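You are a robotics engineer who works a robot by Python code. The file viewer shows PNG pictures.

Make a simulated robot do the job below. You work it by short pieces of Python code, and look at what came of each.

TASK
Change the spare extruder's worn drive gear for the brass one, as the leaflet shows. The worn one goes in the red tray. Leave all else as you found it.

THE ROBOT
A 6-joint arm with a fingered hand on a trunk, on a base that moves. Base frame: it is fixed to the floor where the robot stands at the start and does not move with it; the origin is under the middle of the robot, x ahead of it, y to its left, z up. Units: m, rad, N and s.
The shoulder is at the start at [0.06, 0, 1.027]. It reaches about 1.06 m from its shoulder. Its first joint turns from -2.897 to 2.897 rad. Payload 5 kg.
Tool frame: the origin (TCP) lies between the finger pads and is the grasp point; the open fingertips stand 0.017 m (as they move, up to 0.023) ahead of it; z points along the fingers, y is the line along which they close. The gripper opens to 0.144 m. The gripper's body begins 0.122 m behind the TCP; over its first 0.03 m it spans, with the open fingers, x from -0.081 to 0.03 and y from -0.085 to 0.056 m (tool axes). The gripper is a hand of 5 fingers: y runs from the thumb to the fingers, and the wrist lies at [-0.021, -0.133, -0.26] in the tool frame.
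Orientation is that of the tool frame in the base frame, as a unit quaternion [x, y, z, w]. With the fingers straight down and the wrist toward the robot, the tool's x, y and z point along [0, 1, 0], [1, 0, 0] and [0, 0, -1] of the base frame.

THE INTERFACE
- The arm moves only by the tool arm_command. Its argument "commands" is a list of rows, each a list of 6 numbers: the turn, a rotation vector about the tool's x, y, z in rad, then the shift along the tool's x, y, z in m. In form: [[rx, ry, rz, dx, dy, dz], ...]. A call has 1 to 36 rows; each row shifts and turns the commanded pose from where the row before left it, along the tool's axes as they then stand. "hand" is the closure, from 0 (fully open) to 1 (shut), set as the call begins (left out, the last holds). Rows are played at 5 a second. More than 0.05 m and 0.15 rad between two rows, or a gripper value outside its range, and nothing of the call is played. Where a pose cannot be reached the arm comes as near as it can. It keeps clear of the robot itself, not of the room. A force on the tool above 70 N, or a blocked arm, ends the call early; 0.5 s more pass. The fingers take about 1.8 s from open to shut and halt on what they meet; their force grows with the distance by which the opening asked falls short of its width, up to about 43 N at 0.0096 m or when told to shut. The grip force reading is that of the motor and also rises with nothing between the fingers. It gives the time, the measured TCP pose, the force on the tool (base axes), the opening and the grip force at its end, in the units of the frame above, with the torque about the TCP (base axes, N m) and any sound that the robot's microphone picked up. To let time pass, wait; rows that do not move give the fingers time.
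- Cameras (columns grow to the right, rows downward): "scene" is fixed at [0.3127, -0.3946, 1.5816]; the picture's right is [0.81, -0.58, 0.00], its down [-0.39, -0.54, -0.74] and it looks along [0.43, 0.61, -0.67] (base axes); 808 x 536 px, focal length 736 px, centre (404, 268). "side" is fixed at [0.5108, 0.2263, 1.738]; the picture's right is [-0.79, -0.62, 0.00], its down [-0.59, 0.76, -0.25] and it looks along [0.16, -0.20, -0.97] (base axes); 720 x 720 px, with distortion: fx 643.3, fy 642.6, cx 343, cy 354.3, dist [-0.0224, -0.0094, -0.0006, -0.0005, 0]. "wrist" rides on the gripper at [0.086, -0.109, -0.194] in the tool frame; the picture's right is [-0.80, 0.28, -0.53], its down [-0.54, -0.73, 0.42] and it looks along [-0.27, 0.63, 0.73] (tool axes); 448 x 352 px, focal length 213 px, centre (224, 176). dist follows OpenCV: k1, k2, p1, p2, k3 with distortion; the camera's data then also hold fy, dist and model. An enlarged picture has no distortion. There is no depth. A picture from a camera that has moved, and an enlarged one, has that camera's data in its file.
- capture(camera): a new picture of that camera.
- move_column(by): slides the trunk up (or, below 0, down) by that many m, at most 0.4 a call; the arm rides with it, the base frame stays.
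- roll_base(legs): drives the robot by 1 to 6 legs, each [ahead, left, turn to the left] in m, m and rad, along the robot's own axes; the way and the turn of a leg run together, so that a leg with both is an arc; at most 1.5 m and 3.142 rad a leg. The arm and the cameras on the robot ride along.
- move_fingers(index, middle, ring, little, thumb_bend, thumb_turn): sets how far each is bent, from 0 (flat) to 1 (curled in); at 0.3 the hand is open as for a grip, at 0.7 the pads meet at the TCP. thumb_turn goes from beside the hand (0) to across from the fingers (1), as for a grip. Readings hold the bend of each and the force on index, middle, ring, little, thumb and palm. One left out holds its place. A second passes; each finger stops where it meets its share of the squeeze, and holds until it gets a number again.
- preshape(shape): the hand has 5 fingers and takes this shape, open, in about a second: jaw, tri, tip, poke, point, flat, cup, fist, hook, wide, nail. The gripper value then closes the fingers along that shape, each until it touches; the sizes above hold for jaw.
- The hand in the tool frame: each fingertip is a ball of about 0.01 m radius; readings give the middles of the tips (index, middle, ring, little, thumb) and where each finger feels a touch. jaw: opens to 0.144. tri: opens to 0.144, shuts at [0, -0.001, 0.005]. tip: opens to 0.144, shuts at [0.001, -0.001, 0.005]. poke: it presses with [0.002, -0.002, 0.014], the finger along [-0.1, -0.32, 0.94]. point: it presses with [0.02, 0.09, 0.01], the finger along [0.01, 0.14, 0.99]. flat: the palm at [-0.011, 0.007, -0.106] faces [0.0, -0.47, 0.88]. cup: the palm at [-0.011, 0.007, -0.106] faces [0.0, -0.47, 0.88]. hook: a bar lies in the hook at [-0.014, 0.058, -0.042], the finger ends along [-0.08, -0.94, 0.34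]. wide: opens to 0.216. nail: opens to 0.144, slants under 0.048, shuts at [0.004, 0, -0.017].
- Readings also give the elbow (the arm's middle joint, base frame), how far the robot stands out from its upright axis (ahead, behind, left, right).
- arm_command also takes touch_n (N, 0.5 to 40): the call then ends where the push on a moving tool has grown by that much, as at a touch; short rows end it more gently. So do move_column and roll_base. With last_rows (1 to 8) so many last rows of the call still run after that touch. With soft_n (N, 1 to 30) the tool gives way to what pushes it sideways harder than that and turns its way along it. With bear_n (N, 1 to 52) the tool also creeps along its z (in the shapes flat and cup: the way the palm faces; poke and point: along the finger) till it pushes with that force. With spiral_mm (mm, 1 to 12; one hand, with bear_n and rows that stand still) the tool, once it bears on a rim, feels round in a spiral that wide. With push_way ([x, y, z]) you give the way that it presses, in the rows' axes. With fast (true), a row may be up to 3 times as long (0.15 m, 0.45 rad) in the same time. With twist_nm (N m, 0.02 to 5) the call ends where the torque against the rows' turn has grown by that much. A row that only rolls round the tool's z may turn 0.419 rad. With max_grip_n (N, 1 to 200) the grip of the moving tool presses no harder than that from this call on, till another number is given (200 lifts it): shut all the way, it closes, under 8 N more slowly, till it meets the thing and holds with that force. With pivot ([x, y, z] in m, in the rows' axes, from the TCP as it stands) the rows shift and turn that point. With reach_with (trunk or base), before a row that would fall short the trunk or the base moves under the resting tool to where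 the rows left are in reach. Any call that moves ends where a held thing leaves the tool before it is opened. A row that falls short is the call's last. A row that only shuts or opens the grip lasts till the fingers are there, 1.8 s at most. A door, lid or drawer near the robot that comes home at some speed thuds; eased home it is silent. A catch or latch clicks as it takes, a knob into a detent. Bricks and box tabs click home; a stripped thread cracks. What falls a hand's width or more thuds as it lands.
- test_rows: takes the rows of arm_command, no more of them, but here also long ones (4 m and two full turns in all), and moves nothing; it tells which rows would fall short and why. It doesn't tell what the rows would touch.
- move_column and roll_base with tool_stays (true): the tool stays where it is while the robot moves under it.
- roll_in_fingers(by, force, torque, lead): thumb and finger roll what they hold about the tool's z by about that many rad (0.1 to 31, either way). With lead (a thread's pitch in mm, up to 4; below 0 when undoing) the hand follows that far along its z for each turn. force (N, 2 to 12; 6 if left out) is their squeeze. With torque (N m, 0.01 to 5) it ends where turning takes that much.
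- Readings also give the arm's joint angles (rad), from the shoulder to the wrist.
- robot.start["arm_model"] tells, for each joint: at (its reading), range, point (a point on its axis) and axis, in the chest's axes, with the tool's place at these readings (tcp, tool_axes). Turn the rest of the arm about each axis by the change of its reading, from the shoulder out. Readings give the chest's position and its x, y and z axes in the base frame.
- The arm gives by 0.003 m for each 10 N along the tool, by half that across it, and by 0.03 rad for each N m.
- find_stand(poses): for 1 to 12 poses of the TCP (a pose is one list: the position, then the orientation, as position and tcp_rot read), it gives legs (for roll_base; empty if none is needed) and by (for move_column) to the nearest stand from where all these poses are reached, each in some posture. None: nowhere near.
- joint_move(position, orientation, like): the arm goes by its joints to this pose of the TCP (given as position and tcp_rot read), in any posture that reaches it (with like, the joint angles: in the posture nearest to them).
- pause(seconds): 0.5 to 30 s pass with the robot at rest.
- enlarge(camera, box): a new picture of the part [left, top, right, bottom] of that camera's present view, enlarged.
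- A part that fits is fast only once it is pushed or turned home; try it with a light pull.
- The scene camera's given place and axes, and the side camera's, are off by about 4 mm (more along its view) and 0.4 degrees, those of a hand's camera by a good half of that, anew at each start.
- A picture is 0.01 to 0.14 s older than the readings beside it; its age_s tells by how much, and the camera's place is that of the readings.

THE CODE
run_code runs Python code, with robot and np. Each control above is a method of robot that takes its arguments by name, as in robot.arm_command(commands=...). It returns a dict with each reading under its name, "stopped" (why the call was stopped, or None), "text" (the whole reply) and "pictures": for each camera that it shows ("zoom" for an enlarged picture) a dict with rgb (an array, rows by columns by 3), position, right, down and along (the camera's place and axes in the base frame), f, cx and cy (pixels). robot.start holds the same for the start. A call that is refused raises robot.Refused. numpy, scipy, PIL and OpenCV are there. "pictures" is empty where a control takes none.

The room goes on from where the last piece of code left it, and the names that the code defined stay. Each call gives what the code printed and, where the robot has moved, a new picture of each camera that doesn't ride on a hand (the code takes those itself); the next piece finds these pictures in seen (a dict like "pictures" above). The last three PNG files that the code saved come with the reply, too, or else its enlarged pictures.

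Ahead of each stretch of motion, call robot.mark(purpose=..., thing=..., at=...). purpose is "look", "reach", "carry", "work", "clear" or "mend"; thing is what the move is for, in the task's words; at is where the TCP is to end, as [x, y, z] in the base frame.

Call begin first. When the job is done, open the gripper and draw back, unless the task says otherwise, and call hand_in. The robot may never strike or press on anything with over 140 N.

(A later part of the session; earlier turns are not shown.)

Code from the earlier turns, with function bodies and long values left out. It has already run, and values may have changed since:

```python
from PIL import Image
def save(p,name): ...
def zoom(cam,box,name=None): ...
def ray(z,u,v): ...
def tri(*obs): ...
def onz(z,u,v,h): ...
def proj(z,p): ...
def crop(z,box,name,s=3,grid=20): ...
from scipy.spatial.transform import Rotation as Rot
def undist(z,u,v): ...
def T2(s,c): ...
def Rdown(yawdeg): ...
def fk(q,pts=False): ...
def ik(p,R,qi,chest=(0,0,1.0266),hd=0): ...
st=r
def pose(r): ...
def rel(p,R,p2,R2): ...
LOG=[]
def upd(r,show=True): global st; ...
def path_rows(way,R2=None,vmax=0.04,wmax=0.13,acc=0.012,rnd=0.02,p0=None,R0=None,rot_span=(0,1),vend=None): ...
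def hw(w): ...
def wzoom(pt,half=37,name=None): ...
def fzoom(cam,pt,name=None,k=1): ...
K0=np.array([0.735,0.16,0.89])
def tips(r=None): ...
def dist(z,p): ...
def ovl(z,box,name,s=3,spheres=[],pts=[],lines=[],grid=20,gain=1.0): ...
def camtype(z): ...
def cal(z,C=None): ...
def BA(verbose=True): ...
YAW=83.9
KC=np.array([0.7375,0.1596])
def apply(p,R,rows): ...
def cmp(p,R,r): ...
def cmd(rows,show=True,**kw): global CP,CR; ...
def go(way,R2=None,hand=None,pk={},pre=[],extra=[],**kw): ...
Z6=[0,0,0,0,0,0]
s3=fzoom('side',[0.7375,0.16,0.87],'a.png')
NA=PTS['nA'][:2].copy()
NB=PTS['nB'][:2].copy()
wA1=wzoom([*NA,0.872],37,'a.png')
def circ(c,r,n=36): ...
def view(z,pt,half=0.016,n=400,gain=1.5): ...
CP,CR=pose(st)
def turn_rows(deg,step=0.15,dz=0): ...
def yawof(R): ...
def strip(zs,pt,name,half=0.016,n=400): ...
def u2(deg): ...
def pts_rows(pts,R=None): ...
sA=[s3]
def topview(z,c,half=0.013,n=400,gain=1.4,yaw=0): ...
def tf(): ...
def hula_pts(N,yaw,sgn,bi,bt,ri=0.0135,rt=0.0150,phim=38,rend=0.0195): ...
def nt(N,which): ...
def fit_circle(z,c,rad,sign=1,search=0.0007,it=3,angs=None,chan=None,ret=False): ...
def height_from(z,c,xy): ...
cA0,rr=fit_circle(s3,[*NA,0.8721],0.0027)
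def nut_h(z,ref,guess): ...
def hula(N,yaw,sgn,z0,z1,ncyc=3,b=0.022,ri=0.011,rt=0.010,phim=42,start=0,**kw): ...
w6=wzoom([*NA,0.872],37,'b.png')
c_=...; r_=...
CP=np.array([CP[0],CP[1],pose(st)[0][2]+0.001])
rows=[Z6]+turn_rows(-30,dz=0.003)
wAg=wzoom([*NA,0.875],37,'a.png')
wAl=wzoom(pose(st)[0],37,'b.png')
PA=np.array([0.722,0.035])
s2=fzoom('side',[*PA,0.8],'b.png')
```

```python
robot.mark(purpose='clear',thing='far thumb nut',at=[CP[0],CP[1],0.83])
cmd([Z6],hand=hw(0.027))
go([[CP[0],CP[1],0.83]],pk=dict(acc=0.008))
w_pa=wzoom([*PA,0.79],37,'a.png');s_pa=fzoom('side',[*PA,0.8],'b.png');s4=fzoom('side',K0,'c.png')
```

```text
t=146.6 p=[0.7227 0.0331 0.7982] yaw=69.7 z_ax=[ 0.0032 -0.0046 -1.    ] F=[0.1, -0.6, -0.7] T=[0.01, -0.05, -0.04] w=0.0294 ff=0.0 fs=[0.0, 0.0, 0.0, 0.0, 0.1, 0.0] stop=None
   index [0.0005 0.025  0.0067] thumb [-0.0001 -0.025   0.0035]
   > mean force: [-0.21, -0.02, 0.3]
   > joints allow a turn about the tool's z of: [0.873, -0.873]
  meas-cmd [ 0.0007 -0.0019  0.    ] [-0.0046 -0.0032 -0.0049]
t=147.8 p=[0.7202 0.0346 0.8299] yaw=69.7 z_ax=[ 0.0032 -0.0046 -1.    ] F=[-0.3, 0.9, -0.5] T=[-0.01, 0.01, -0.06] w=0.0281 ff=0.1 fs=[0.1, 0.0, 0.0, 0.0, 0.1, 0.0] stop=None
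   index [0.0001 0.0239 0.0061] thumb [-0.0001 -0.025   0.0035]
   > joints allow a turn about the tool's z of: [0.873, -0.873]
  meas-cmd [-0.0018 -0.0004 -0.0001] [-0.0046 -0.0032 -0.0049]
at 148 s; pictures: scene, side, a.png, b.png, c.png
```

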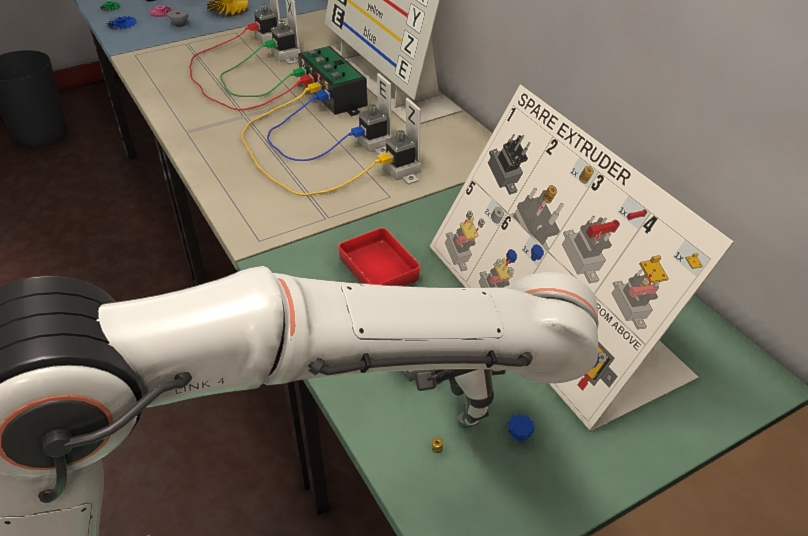

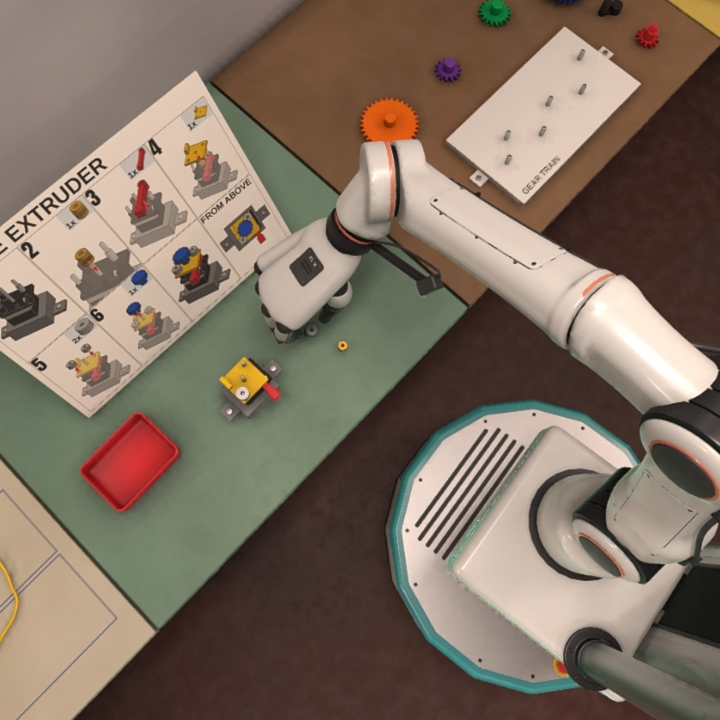

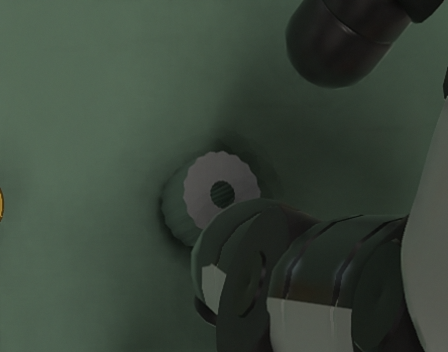

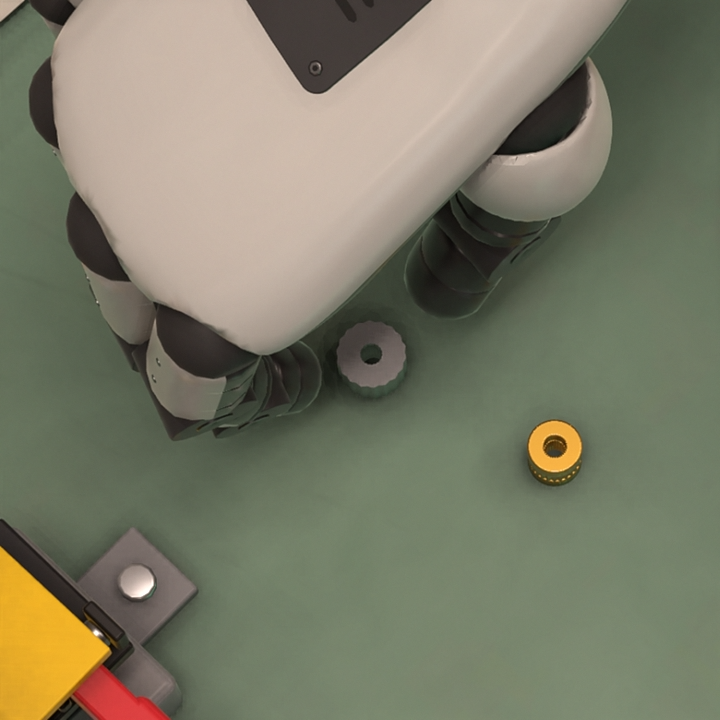

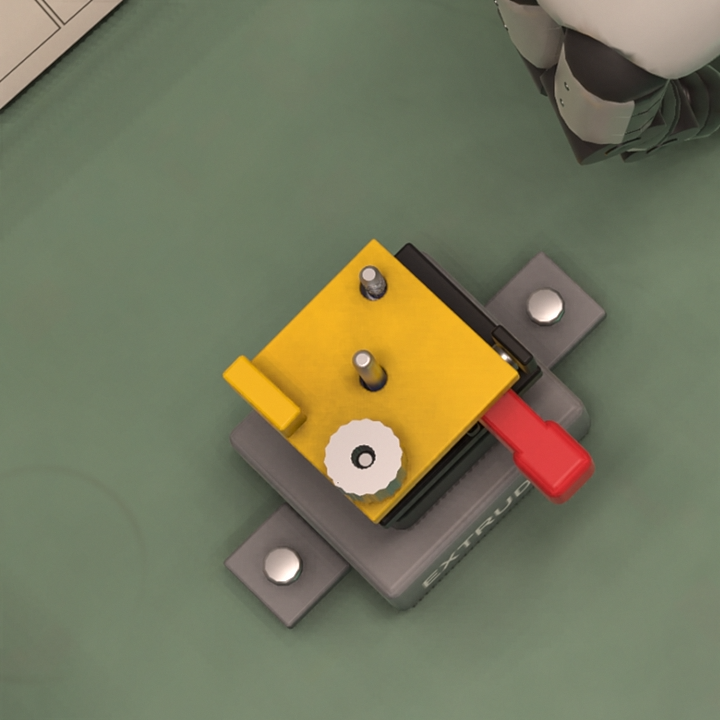

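```python
cB0,rr=fit_circle(s3,[*NB,0.8721],0.0027);print(cB0,rr,NB)
NBc=cB0[:2]+[0.0006,0]
robot.mark(purpose='reach',thing='near thumb nut',at=[*NB,0.8765])
go([[0.72,0.06,0.912],[*NBc,0.912],[*NBc,0.888]],Rdown(53),hand=hw(0.025),pk=dict(rnd=[0.05,0.02],vend=0.006,rot_span=(0.05,0.88)))
pm=pose(st)[0]
go([CP+(np.array([*cB0[:2],0.8766])-pm)*[0.6,0.6,1]],pk=dict(acc=0.003,vmax=0.003),touch_n=3)
w_=wzoom([*NB,0.872],37,'a.png');s2=fzoom('side',K0,'b.png');c2=fzoom('scene',K0,'c.png')
```

```text
[0.7237 0.1768 0.8721] 0.002778506872115891 [0.7237 0.1768]
t=150.1 p=[0.7216 0.1779 0.8873] yaw=52.9 z_ax=[ 0.0013 -0.0025 -1.    ] F=[-0.1, -0.6, 0.0] T=[-0.03, -0.03, -0.02] w=0.0248 ff=0.1 fs=[0.0, 0.0, 0.1, 0.0, 0.0, 0.0] stop=None
   index [0.0002 0.0228 0.0056] thumb [-0.0003 -0.0242  0.0041]
   > joints allow a turn about the tool's z of: [3.142, -1.396]
  meas-cmd [-0.0027  0.0011 -0.0007] [-0.0025 -0.0013 -0.0015]
t=151.3 p=[0.725  0.1759 0.8792] yaw=52.9 z_ax=[ 0.0032 -0.0032 -1.    ] F=[1.1, 0.5, -0.2] T=[-0.01, 0.04, 0.01] w=0.0248 ff=0.1 fs=[0.0, 0.0, 0.1, 0.0, 0.0, 0.1] stop=None
   index [0.0002 0.0228 0.0056] thumb [-0.0003 -0.0242  0.0041]
   > joints allow a turn about the tool's z of: [3.142, -1.396]
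  meas-cmd [-0.0006 -0.0002  0.0019] [-0.0032 -0.0032 -0.0015]
at 151 s; pictures: scene, side, a.png, b.png, c.png
```

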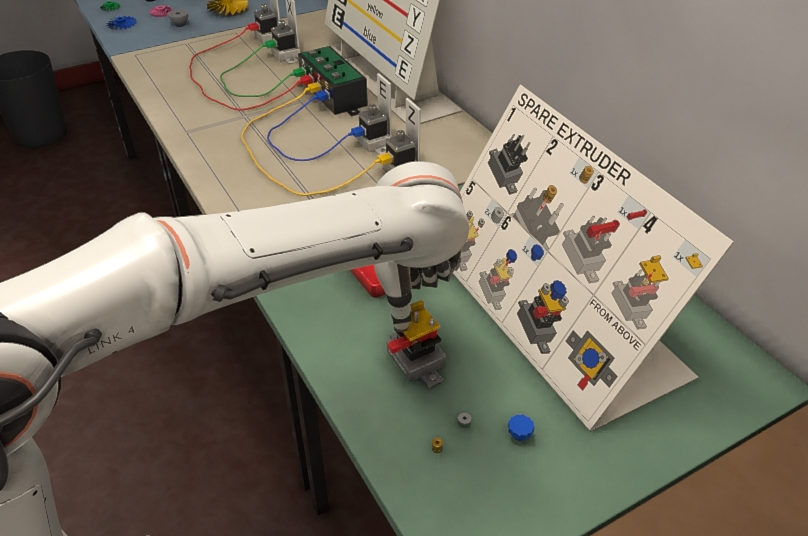

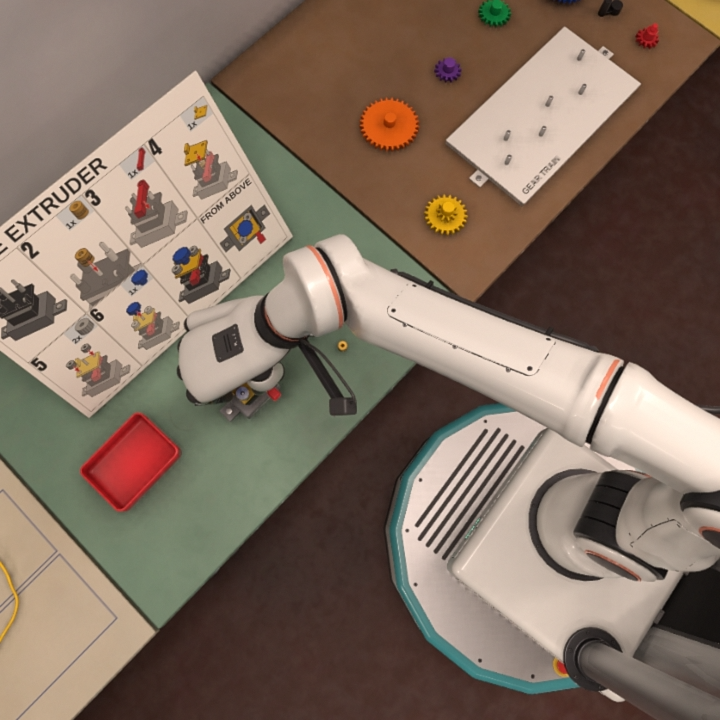

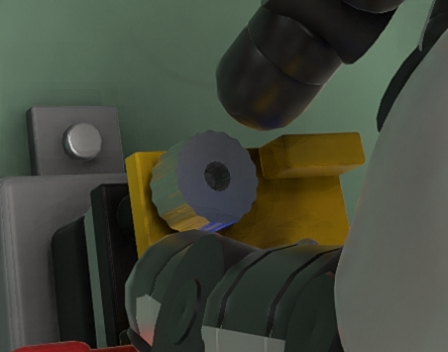

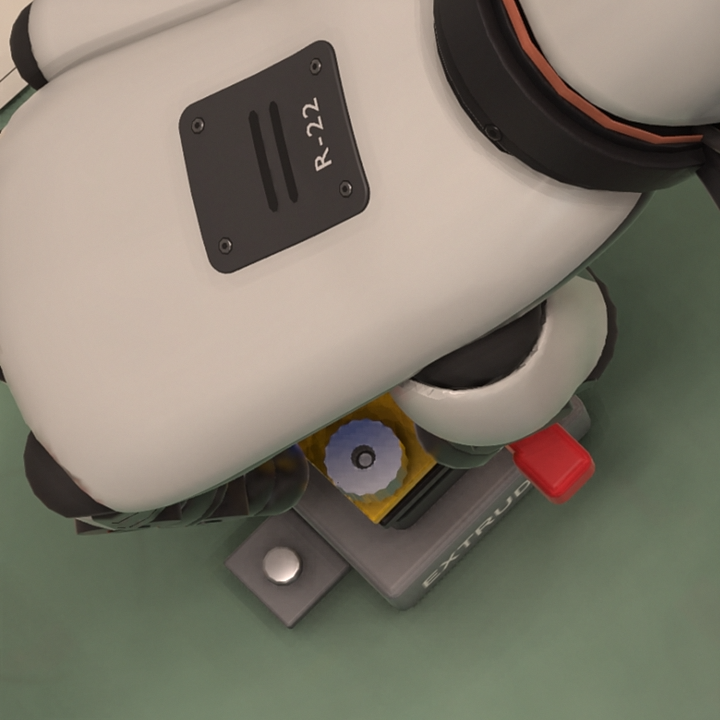

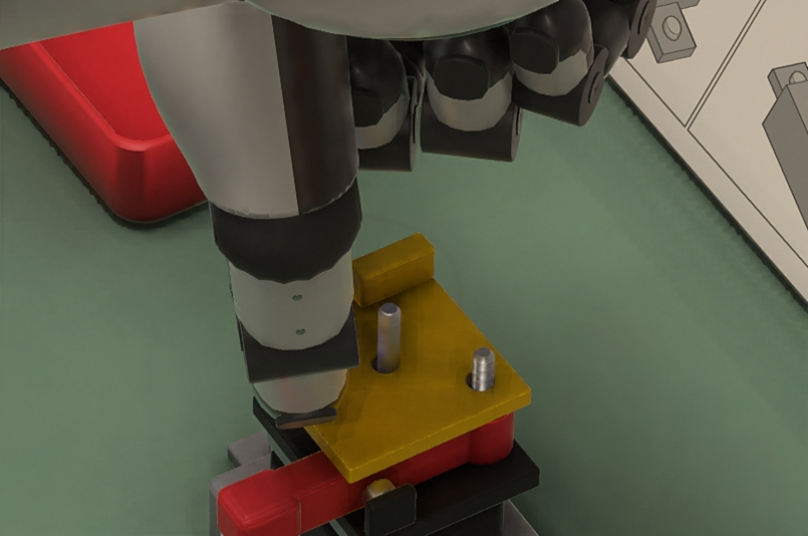

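```python
for r in LOG[-22:]:
    p,R=fk(np.array(r['joint angles']));Rc=np.array(r['chest axes']).T
    pm,Rm=pose(r);print(r['time_s'],pm,(p+np.array(r['chest position'])-pm),Rot.from_matrix(R@Rm.T).as_rotvec(),r['chest position'])
go([CP+[-0.001,0.0006,-0.0029]],pk=dict(acc=0.0015,vmax=0.0015),touch_n=3)
```

```text
82.6 [0.7518 0.143  0.8757] [-0.0017 -0.0002  0.0023] [-0.0032 -0.0027  0.0009] [0.1491, -0.0005, 0.8787]
90.2 [0.7641 0.1367 0.877 ] [-0.0012  0.0008  0.0009] [-0.0008  0.0004 -0.0008] [0.1492, -0.0005, 0.8787]
92.1 [0.7449 0.1383 0.8769] [-0.0004  0.0005  0.0032] [ 0.0026 -0.0037  0.0022] [0.1494, -0.0003, 0.8787]
94.4 [0.7577 0.1447 0.8746] [-0.0014 -0.0001  0.0023] [0.0017 0.0008 0.0003] [0.149, -0.0005, 0.8787]
97.1 [0.7414 0.1411 0.8756] [-0.0013  0.0003  0.0032] [ 0.0019 -0.0006  0.0003] [0.1495, -0.0001, 0.8787]
99.4 [0.7643 0.1438 0.8749] [-0.0021 -0.0007  0.0027] [-0.0003 -0.0033  0.0003] [0.149, -0.0008, 0.8787]
107.1 [0.7635 0.1441 0.876 ] [-0.002   0.0017  0.0028] [-0.0004 -0.0013 -0.0001] [0.149, -0.0007, 0.8787]
114.9 [0.7638 0.1439 0.8762] [-0.0017  0.0009  0.0024] [0.0018 0.0003 0.0004] [0.149, -0.0007, 0.8787]
122.9 [0.765  0.1444 0.8763] [-0.0016  0.0003  0.0017] [0.0016 0.0006 0.0016] [0.1491, -0.0008, 0.8787]
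130.8 [0.7635 0.1446 0.876 ] [-0.001  -0.0002  0.0017] [-0.0002 -0.0019  0.0015] [0.1491, -0.0007, 0.8787]
132.2 [0.7512 0.1424 0.8741] [-0.0016 -0.0003  0.001 ] [-0.0008 -0.0002  0.001 ] [0.1491, -0.0004, 0.8787]
133.2 [0.7515 0.1422 0.8739] [-0.0011  0.0004  0.0023] [ 0.0004 -0.0039  0.0004] [0.1492, -0.0004, 0.8787]
134.4 [0.7506 0.1426 0.8743] [-0.0004 -0.0001  0.0038] [ 0.0003 -0.0047 -0.    ] [0.1491, -0.0004, 0.8788]
136.8 [0.7513 0.1431 0.8775] [-0.0018 -0.0001  0.0032] [ 0.0008  0.0014 -0.0001] [0.149, -0.0004, 0.8787]
139.6 [0.7511 0.1429 0.8787] [-0.0016  0.001   0.0018] [0.0002 0.0018 0.0014] [0.1494, -0.0005, 0.8787]
141.1 [0.7506 0.1426 0.8997] [-0.0013  0.0003  0.0019] [ 0.0017 -0.0028  0.0019] [0.1493, -0.0005, 0.8787]
143.2 [0.7211 0.0357 0.8068] [-0.0005 -0.0003  0.0016] [ 0.0011 -0.0012  0.0018] [0.1493, -0.0007, 0.8787]
145.1 [0.7227 0.033  0.7982] [-0.0019  0.0014  0.0023] [0.0018 0.0004 0.0008] [0.1492, -0.0008, 0.8787]
146.6 [0.7227 0.0331 0.7982] [-0.0019  0.0019  0.0021] [ 0.0002 -0.0001  0.0032] [0.1492, -0.0008, 0.8787]
147.8 [0.7202 0.0346 0.8299] [-0.0003 -0.0003  0.0019] [ 0.0007 -0.0002  0.0019] [0.1492, -0.0008, 0.8787]
150.1 [0.7216 0.1779 0.8873] [-0.0015  0.0002  0.0028] [-0.0019 -0.0016  0.0043] [0.1491, -0.0004, 0.8787]
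151.3 [0.725  0.1759 0.8792] [-0.0013  0.0005  0.0017] [0.0018 0.0006 0.0019] [0.1491, -0.0004, 0.8787]
t=152.1 p=[0.7237 0.1775 0.8754] yaw=52.9 z_ax=[ 0.0032 -0.0032 -1.    ] F=[-0.9, 0.5, -1.0] T=[-0.02, -0.03, 0.0] w=0.0248 ff=0.0 fs=[0.0, 0.0, 0.1, 0.0, 0.0, 0.0] stop=None
   index [0.0002 0.0228 0.0056] thumb [-0.0003 -0.0242  0.0041]
   > joints allow a turn about the tool's z of: [3.142, -1.396]
  meas-cmd [-0.0009  0.0008  0.001 ] [-0.0032 -0.0032 -0.0015]
at 152 s; pictures: scene, side
```

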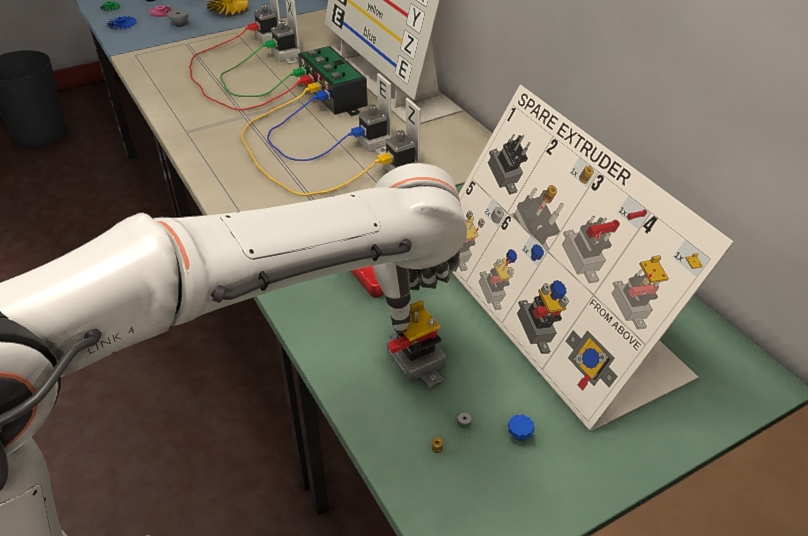

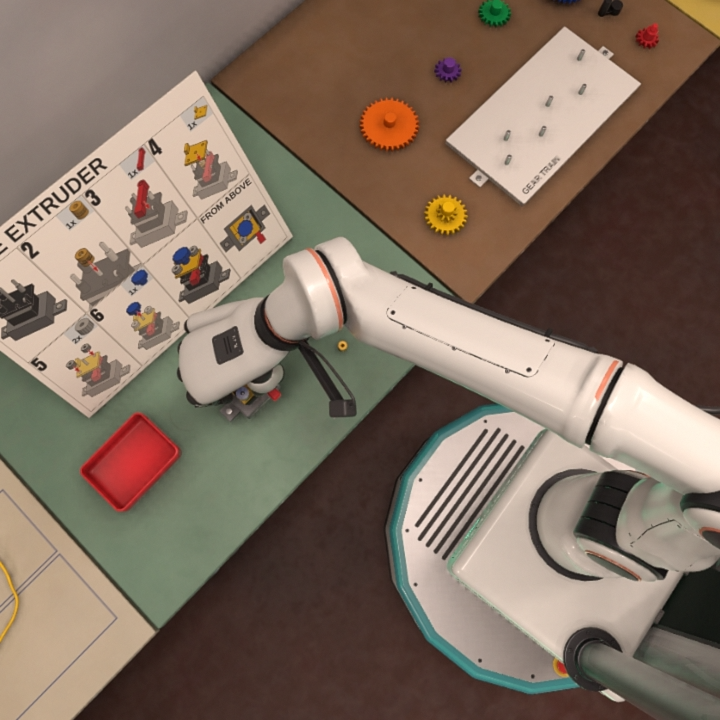

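```python
robot.mark(purpose='work',thing='unscrew the near thumb nut',at=[*NB,0.879])
sB=[s4]
cmd([[0,0,0,0,0,-0.0012],Z6,Z6,Z6,Z6]+turn_rows(34,step=0.1,dz=0.0004),hand=1.0,max_grip_n=10)
sB.append(fzoom('side',K0));print(nut_h(sB[-1],cB0,0.8721),nut_h(s4,cB0,0.8721))
w_=wzoom([*NB,0.872],37,'b.png')
Image.fromarray(np.hstack([topview(z,cB0) for z in sB[-2:]])).save('a.png')
```

```text
t=154.9 p=[0.7237 0.1763 0.8769] yaw=86.7 z_ax=[ 0.0041  0.0019 -1.    ] F=[1.1, 0.1, -0.1] T=[0.05, 0.02, -0.04] w=0.0115 ff=10.2 fs=[9.3, 0.1, 0.1, 0.0, 9.0, 0.0] stop=None
   index [0.0003 0.016  0.0062] thumb [ 0.0012 -0.0161  0.0037]
   > touch: [[0.0009, 0.0083, 0.0061], -, -, -, [0.0021, -0.0075, 0.0049]]
   > joints allow a turn about the tool's z of: [3.665, -0.698]
  meas-cmd [-0.0009 -0.0004  0.0009] [ 0.0019 -0.004  -0.0056]
(np.float64(0.8718720197519788), np.float64(0.0027909136522572936)) (np.float64(0.8717894869076659), np.float64(0.0027760565676742226))
at 155 s; pictures: scene, side, b.png, a.png
```

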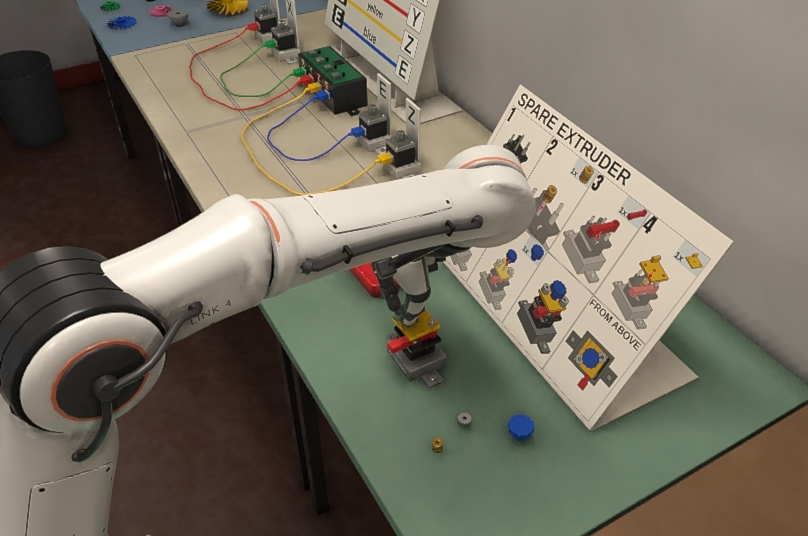

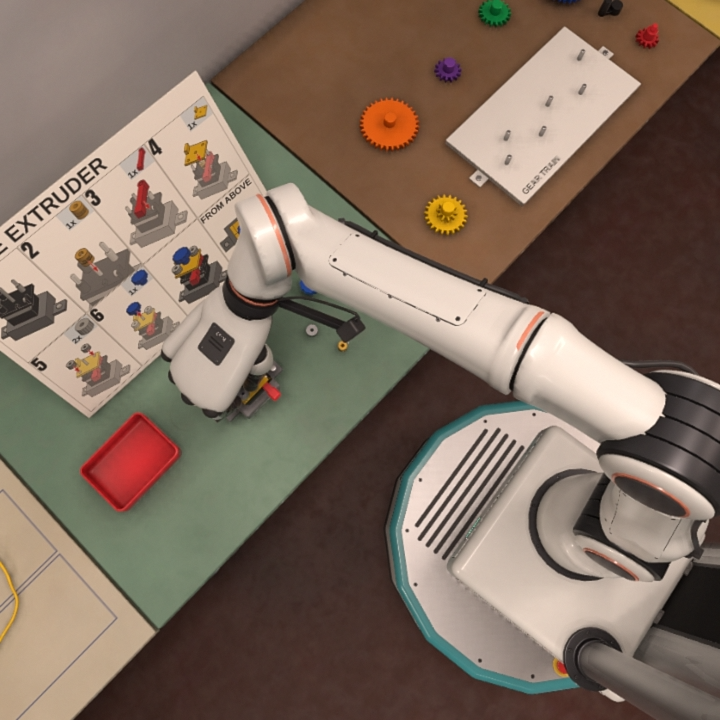

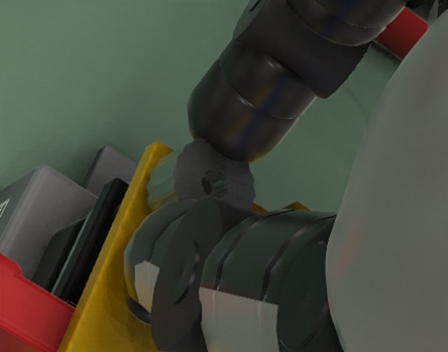

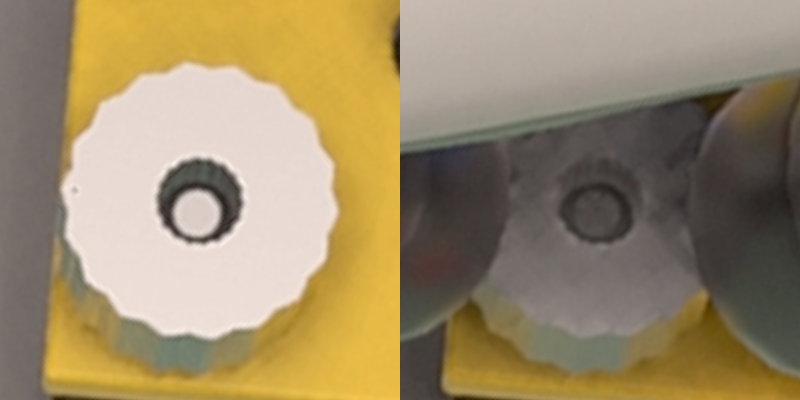

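```python
def hulaB_pts(N,sgn,yaw=70,b=0.022,ri=0.0108,rt=0.0098,rend=0.020,ia=(52,130),ta=(191,268)):
    fr=np.array([0,0.16,0.5,0.84,1]);wt=np.array([1,0.08,0,0.08,1])
    A=[N+(ri+w*(rend-ri))*u2(ia[0]+f*(ia[1]-ia[0]))-b*u2(yaw) for f,w in zip(fr,wt)]
    B=[N+(rt+w*(rend-rt))*u2(ta[0]+f*(ta[1]-ta[0]))+b*u2(yaw) for f,w in zip(fr,wt)]
    m=(A[-1]+B[0])/2
    if sgn>0: return A+[m]+B+[(B[-1]+A[0])/2]
    return B[::-1]+[m]+A[::-1]+[(B[-1]+A[0])/2]
def hulaB(N,sgn,z0,z1,ncyc=3,yaw=70,pk={},**kw):
    pts=hulaB_pts(N,sgn,yaw,**pk)*ncyc
    P3=[[*p,z] for p,z in zip(pts,np.linspace(z0,z1,len(pts)))]
    return cmd(pts_rows(P3,Rdown(yaw)),**kw)
# check finger clearance to shaft and tab along the cycle
def loc(x,y): a=np.radians(YAW-90);return KC+np.array([x*np.cos(a)-y*np.sin(a),x*np.sin(a)+y*np.cos(a)])
def boxd(p):
    a=np.radians(YAW-90);d=p-KC;x=d[0]*np.cos(a)+d[1]*np.sin(a);y=-d[0]*np.sin(a)+d[1]*np.cos(a)
    return np.hypot(max(0.003-x,0,x-0.0235),max(0.0175-y,0,y-0.0245))
for p in hulaB_pts(NB,1):
    out=[]
    for s_ in (1,-1):
        f=p+s_*0.022*u2(70);d=f-NB;n=np.linalg.norm(d)
        if n<0.0167: f=NB+d/n*0.0167
        out+=[round(n,4),round(np.linalg.norm(f-KC)-0.0128,4),round(boxd(f)-0.01,4)]
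    print(p-NB,out)
cmd([Z6]+turn_rows(-17),hand=hw(0.022))
hB=0.8719
hulaB(NBc,+1,0.8765,0.8768)
sB.append(fzoom('side',K0));print(nut_h(sB[-1],cB0,hB+0.0006))
Image.fromarray(np.hstack([topview(z,cB0) for z in sB[-2:]])).save('a.png')
```

```text
[ 0.0048 -0.0049] [np.float64(0.02), np.float64(0.0201), np.float64(0.0014), np.float64(0.0257), np.float64(0.0058), np.float64(0.0233)]
[-0.0026 -0.0103] [np.float64(0.0115), np.float64(0.0201), np.float64(0.0047), np.float64(0.0325), np.float64(0.0148), np.float64(0.0322)]
[-0.0077 -0.0099] [np.float64(0.0108), np.float64(0.0239), np.float64(0.012), np.float64(0.0341), np.float64(0.0192), np.float64(0.0356)]
[-0.0129 -0.0104] [np.float64(0.0115), np.float64(0.0257), np.float64(0.0183), np.float64(0.0372), np.float64(0.0241), np.float64(0.0399)]
[-0.0204 -0.0054] [np.float64(0.02), np.float64(0.0292), np.float64(0.0234), np.float64(0.0382), np.float64(0.0299), np.float64(0.0433)]
[-0.0162  0.0058] [np.float64(0.0278), np.float64(0.0363), np.float64(0.0243), np.float64(0.0281), np.float64(0.0249), np.float64(0.035)]
[-0.0121  0.0169] [np.float64(0.0378), np.float64(0.0449), np.float64(0.0289), np.float64(0.02), np.float64(0.0232), np.float64(0.0285)]
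[-0.0022  0.0165] [np.float64(0.0375), np.float64(0.0422), np.float64(0.0234), np.float64(0.0106), np.float64(0.0182), np.float64(0.0246)]
[0.0012 0.0132] [np.float64(0.035), np.float64(0.0385), np.float64(0.0191), np.float64(0.0098), np.float64(0.0123), np.float64(0.0221)]
[0.0049 0.0104] [np.float64(0.0335), np.float64(0.0354), np.float64(0.0152), np.float64(0.0106), np.float64(0.0052), np.float64(0.0179)]
[0.0068 0.0007] [np.float64(0.0257), np.float64(0.0257), np.float64(0.0053), np.float64(0.02), np.float64(0.002), np.float64(0.0178)]
[ 0.0058 -0.0021] [np.float64(0.0229), np.float64(0.0229), np.float64(0.0032), np.float64(0.0229), np.float64(0.0037), np.float64(0.0205)]
t=157.2 p=[0.724  0.1769 0.8763] yaw=69.9 z_ax=[ 0.0039 -0.0007 -1.    ] F=[0.7, -0.6, -0.2] T=[-0.01, -0.03, -0.01] w=0.021 ff=0.1 fs=[0.0, 0.0, 0.0, 0.0, 0.1, 0.0] stop=None
   index [0.0006 0.022  0.0063] thumb [-0.0003 -0.023   0.0041]
   > joints allow a turn about the tool's z of: [3.491, -1.047]
  meas-cmd [-0.0006  0.0002  0.0003] [-0.0007 -0.0039 -0.0026]
t=164.8 p=[0.7294 0.1739 0.8763] yaw=69.9 z_ax=[ 0.0059 -0.001  -1.    ] F=[0.5, 0.0, 0.1] T=[0.02, -0.02, 0.01] w=0.0222 ff=0.0 fs=[0.0, 0.0, 0.0, 0.0, 0.2, 0.0] stop=None
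   index [0.0019 0.0203 0.0059] thumb [-0.0019 -0.02    0.0025]
   > joints allow a turn about the tool's z of: [3.491, -1.047]
  meas-cmd [-0.0007 -0.0008 -0.0005] [-0.001  -0.0059 -0.0026]
(np.float64(0.8724419190845801), np.float64(0.0027920791834753892))
at 165 s; pictures: scene, side, a.png
```

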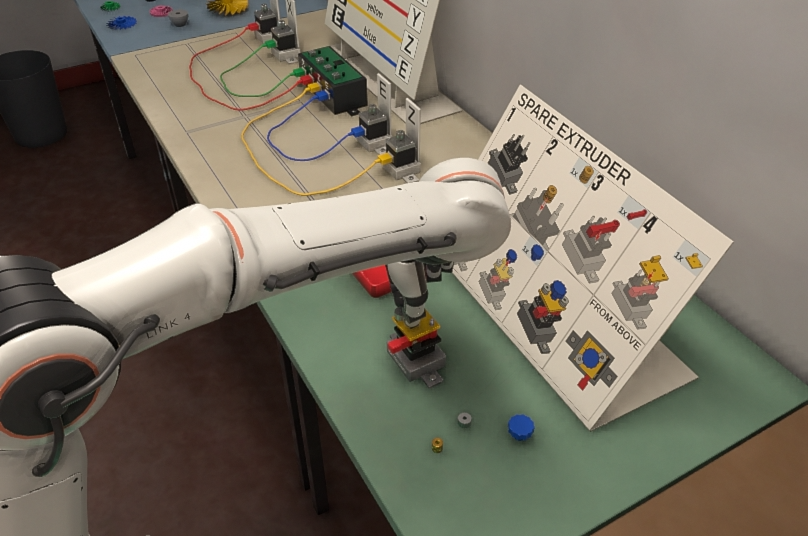

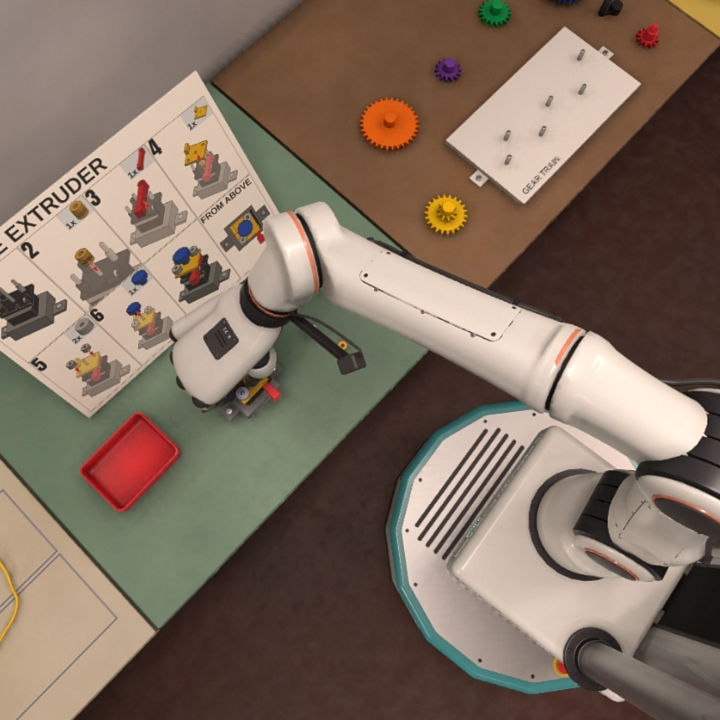

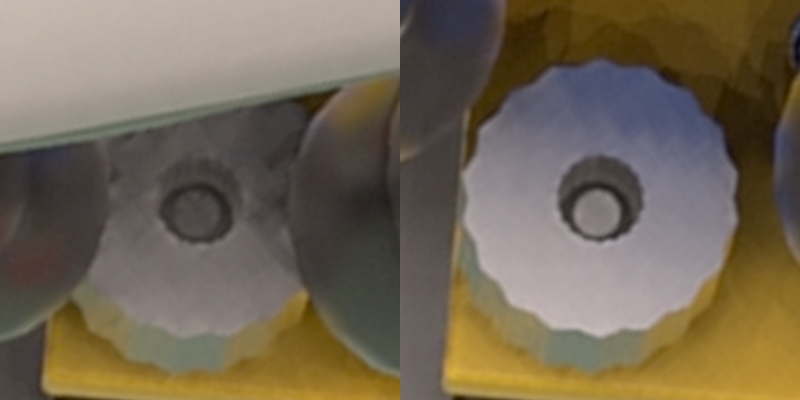

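```python
hB=0.87244
for i in range(5):
    z0=max(0.8768,hB+0.003)
    need=0.8753-hB
    n=3 if need>0.0005 else 2
    hulaB(NBc,+1,z0,z0+0.0005,ncyc=n,show=False)
    sB.append(fzoom('side',K0));h,r_=nut_h(sB[-1],cB0,hB+0.0006);c_,_=fit_circle(sB[-1],[*cB0[:2],h],0.0027)
    print(i,round(h,5),round(r_,5),c_[:2]-cB0[:2],st['position'],st['stopped'],[l for l in st['text'].split('\n') if 'heard' in l])
    d=h-hB;hB=h
    if d<0.00025 or d>0.0012 or hB>0.8751: break
Image.fromarray(np.hstack([topview(z,cB0) for z in sB[-4:]])).save('a.png')
```

```text
0 0.87298 0.0028 [-0. -0.] [0.7294, 0.1741, 0.8766] None []
1 0.87358 0.0028 [-0.  0.] [0.7289, 0.1734, 0.8766] None []
2 0.87418 0.0028 [-0. -0.] [0.7288, 0.173, 0.8779] None []
3 0.87481 0.0028 [-0. -0.] [0.7285, 0.1733, 0.8764] None []
4 0.87451 0.00281 [-0.0001 -0.0004] [0.7284, 0.173, 0.8766] None []
at 201 s; pictures: scene, side, a.png
```

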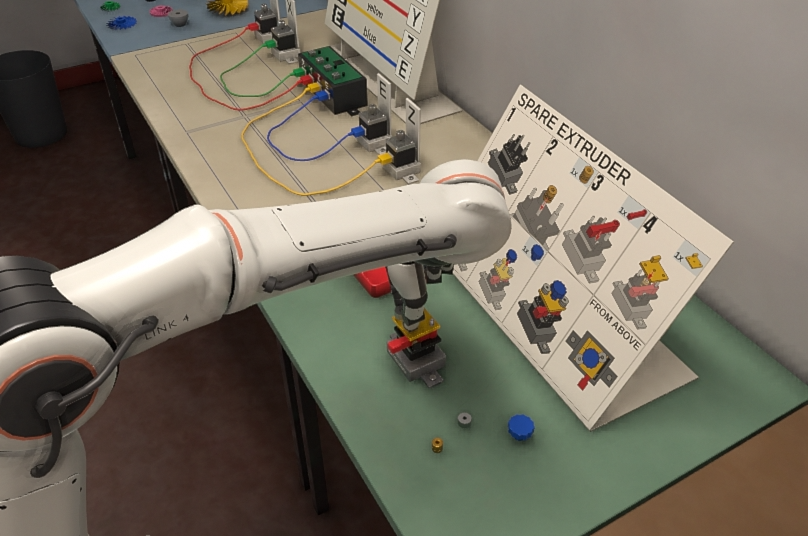

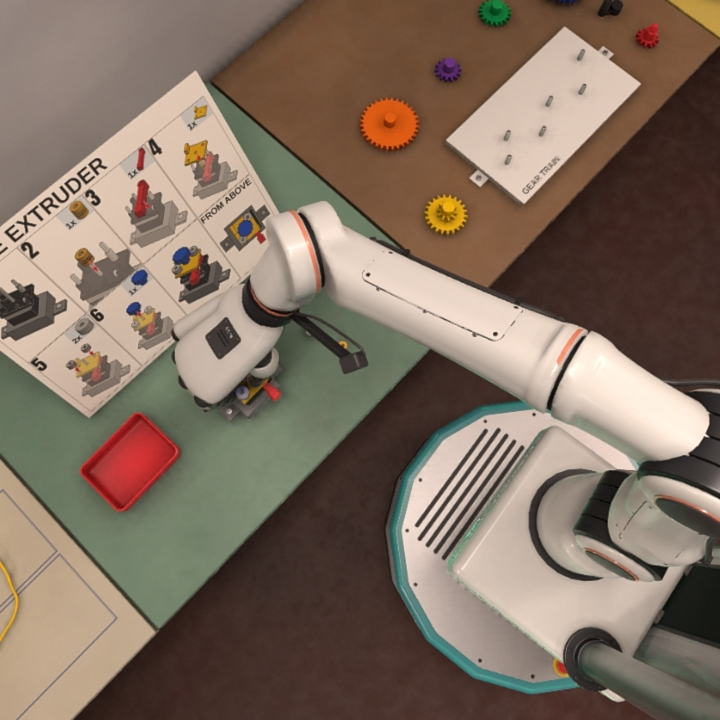

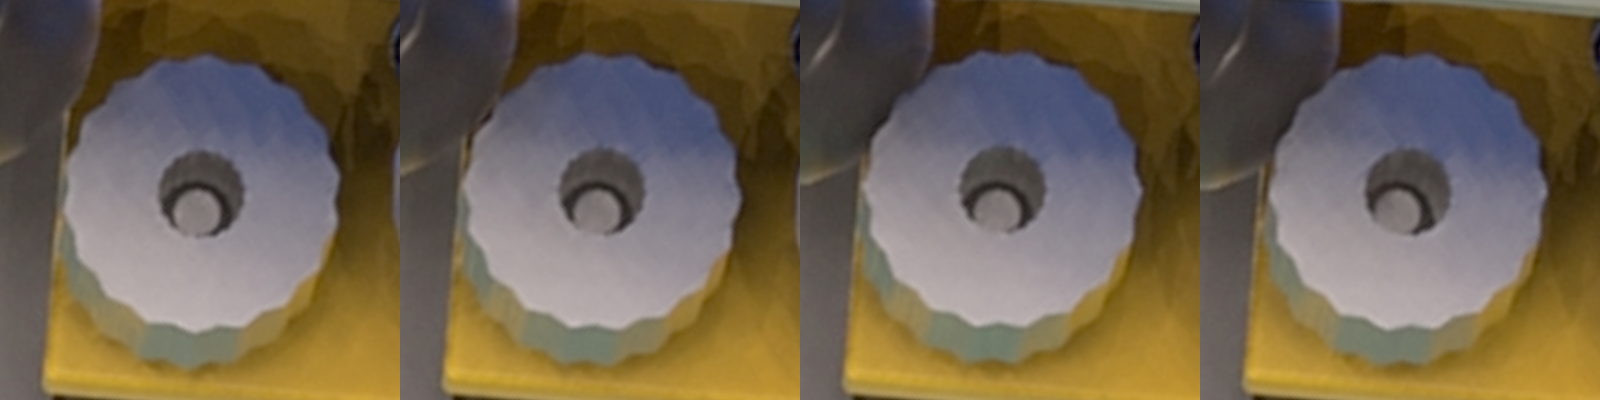

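```python
robot.mark(purpose='work',thing='lift the near thumb nut off its stud',at=[*NB,0.898])
go([[NBc[0]+0.0003,NBc[1]+0.0005,0.8782]],Rdown(57),pk=dict(acc=0.003,vmax=0.003))
cmd([Z6]+turn_rows(22,step=0.1,dz=0.001),hand=1.0,max_grip_n=7)
nB_grasp=st;wBg=wzoom([*NB,0.875],37,'a.png')
cmd([[0,0,0,0,0,-d] for d in (0.0015,0.002,0.003,0.004,0.005,0.004)],touch_n=4)
wBl=wzoom(pose(st)[0],37,'b.png');s2=fzoom('side',K0,'c.png')
```

```text
t=201.7 p=[0.7234 0.1742 0.8752] yaw=56.8 z_ax=[ 0.0044  0.0008 -1.    ] F=[0.5, 0.6, 0.1] T=[0.02, -0.02, 0.0] w=0.0234 ff=0.1 fs=[0.1, 0.1, 0.1, 0.1, 0.1, 0.0] stop=None
   index [0.0011 0.0196 0.0052] thumb [ 0.0002 -0.0216  0.0037]
   > joints allow a turn about the tool's z of: [3.316, -1.222]
  meas-cmd [-0.0012 -0.0031 -0.003 ] [ 0.0008 -0.0044 -0.0043]
t=204.1 p=[0.7222 0.1747 0.8757] yaw=79.1 z_ax=[ 0.0042  0.0016 -1.    ] F=[1.9, 2.2, 1.5] T=[0.01, -0.08, 0.02] w=0.0153 ff=6.5 fs=[6.3, 0.0, 0.0, 0.0, 4.1, 0.0] stop=None
   index [0.0009 0.0177 0.0065] thumb [-0.0003 -0.0149  0.0028]
   > touch: [[-0.0001, 0.0107, 0.0063], -, -, -, [0.001, -0.0063, 0.0036]]
   > joints allow a turn about the tool's z of: [3.665, -0.873]
  meas-cmd [-0.0024 -0.0026 -0.0035] [ 0.0016 -0.0042  0.0016]
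t=205.7 p=[0.7233 0.1749 0.8959] yaw=79.0 z_ax=[ 0.0018 -0.0022 -1.    ] F=[0.0, 0.4, -0.3] T=[-0.01, 0.0, -0.02] w=0.0153 ff=7.3 fs=[5.0, 0.1, 0.0, 0.0, 5.0, 0.0] stop=None
   index [0.0009 0.0177 0.0065] thumb [ 0.0012 -0.0146  0.0025]
   > touch: [[0.0015, 0.0107, 0.0041], -, -, -, [0.0008, -0.006, 0.0043]]
   > joints allow a turn about the tool's z of: [3.491, -0.873]
  meas-cmd [-0.0013 -0.0024 -0.0028] [-0.0022 -0.0018 -0.0004]
at 206 s; pictures: scene, side, a.png, b.png, c.png
```

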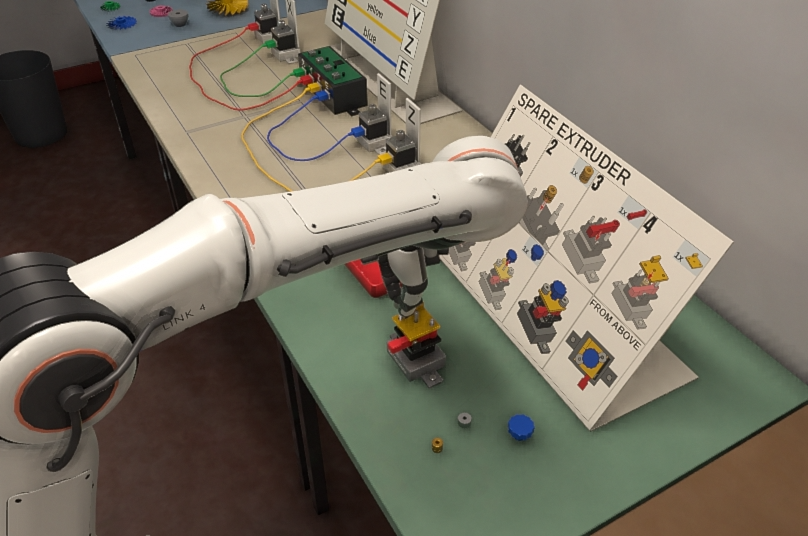

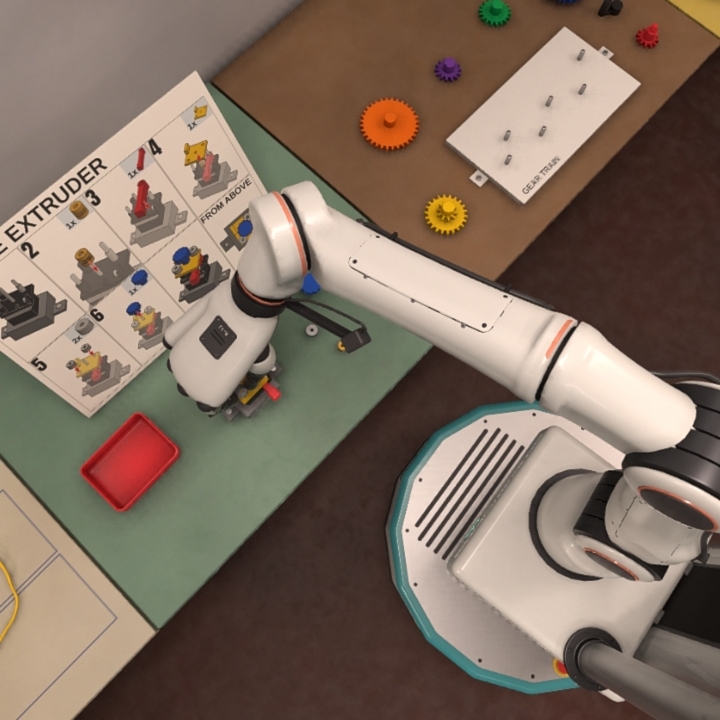

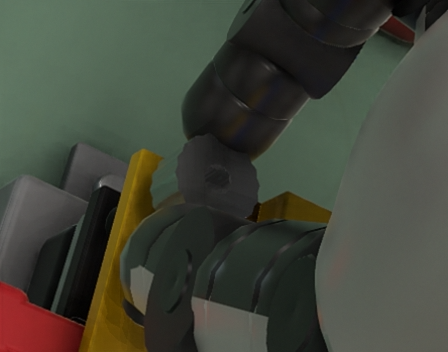

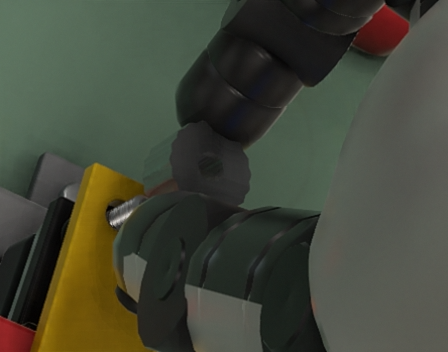

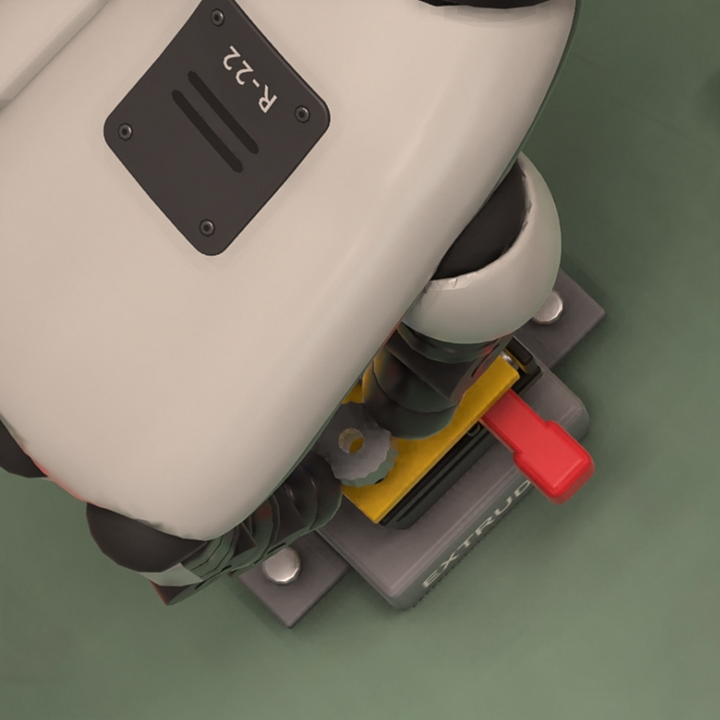

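```python
def rebase(w=0.7):
    global CP,CR
    pm,Rm=pose(st);CP=CP+w*(pm-CP)
    CR=Rot.from_rotvec(0.35*w*Rot.from_matrix(Rm@CR.T).as_rotvec()).as_matrix()@CR
rebase(0.85)
PB=np.array([0.622,0.04])
robot.mark(purpose='carry',thing='near thumb nut to the table',at=[*PB,0.799])
go([[0.70,0.15,0.91],[0.635,0.06,0.89],[*PB,0.845],[*PB,0.806]],Rdown(75),pk=dict(rnd=0.035,vend=0.007))
cmd([[0,0,0,0,0,0.0015]]*9,touch_n=3)
w_=wzoom(pose(st)[0],37,'a.png');s2=fzoom('side',[*PB,0.8],'b.png')
```

```text
t=208.0 p=[0.6209 0.039  0.8047] yaw=74.9 z_ax=[-0.002   0.0003 -1.    ] F=[-0.3, -0.6, -1.1] T=[-0.04, 0.02, -0.03] w=0.0153 ff=7.1 fs=[4.9, 0.0, 0.0, 0.0, 4.8, 0.0] stop=None
   index [0.0009 0.0177 0.0065] thumb [ 0.0012 -0.0146  0.0025]
   > touch: [[0.0018, 0.0108, 0.0041], -, -, -, [0.0014, -0.0055, 0.0037]]
   > joints allow a turn about the tool's z of: [1.047, -0.873]
  meas-cmd [-0.0011 -0.001  -0.0013] [ 0.0003  0.002  -0.0011]
t=210.2 p=[0.6209 0.0381 0.7964] yaw=75.1 z_ax=[ 0.002  -0.0003 -1.    ] F=[0.3, 0.1, -0.3] T=[-0.03, -0.02, -0.01] w=0.0171 ff=7.7 fs=[5.7, 0.0, 0.1, 0.1, 5.7, 0.0] stop=stopped in row 9: the force on the tool changed by as much as was asked; the commanded pose now lies on the row's line, as far along as the tool got
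   index [0.0002 0.0167 0.0055] thumb [ 0.0009 -0.0162  0.0044]
   > touch: [[0.0011, 0.0101, 0.0055], -, -, -, [0.0002, -0.008, 0.0033]]
   > joints allow a turn about the tool's z of: [0.873, -0.873]
   > stopped in row 9: the force on the tool changed by as much as was asked; the commanded pose now lies on the row's line, as far along as the tool got
  meas-cmd [-0.0011 -0.0019  0.    ] [-0.0003 -0.002   0.0012]
at 210 s; pictures: scene, side, a.png, b.png
```

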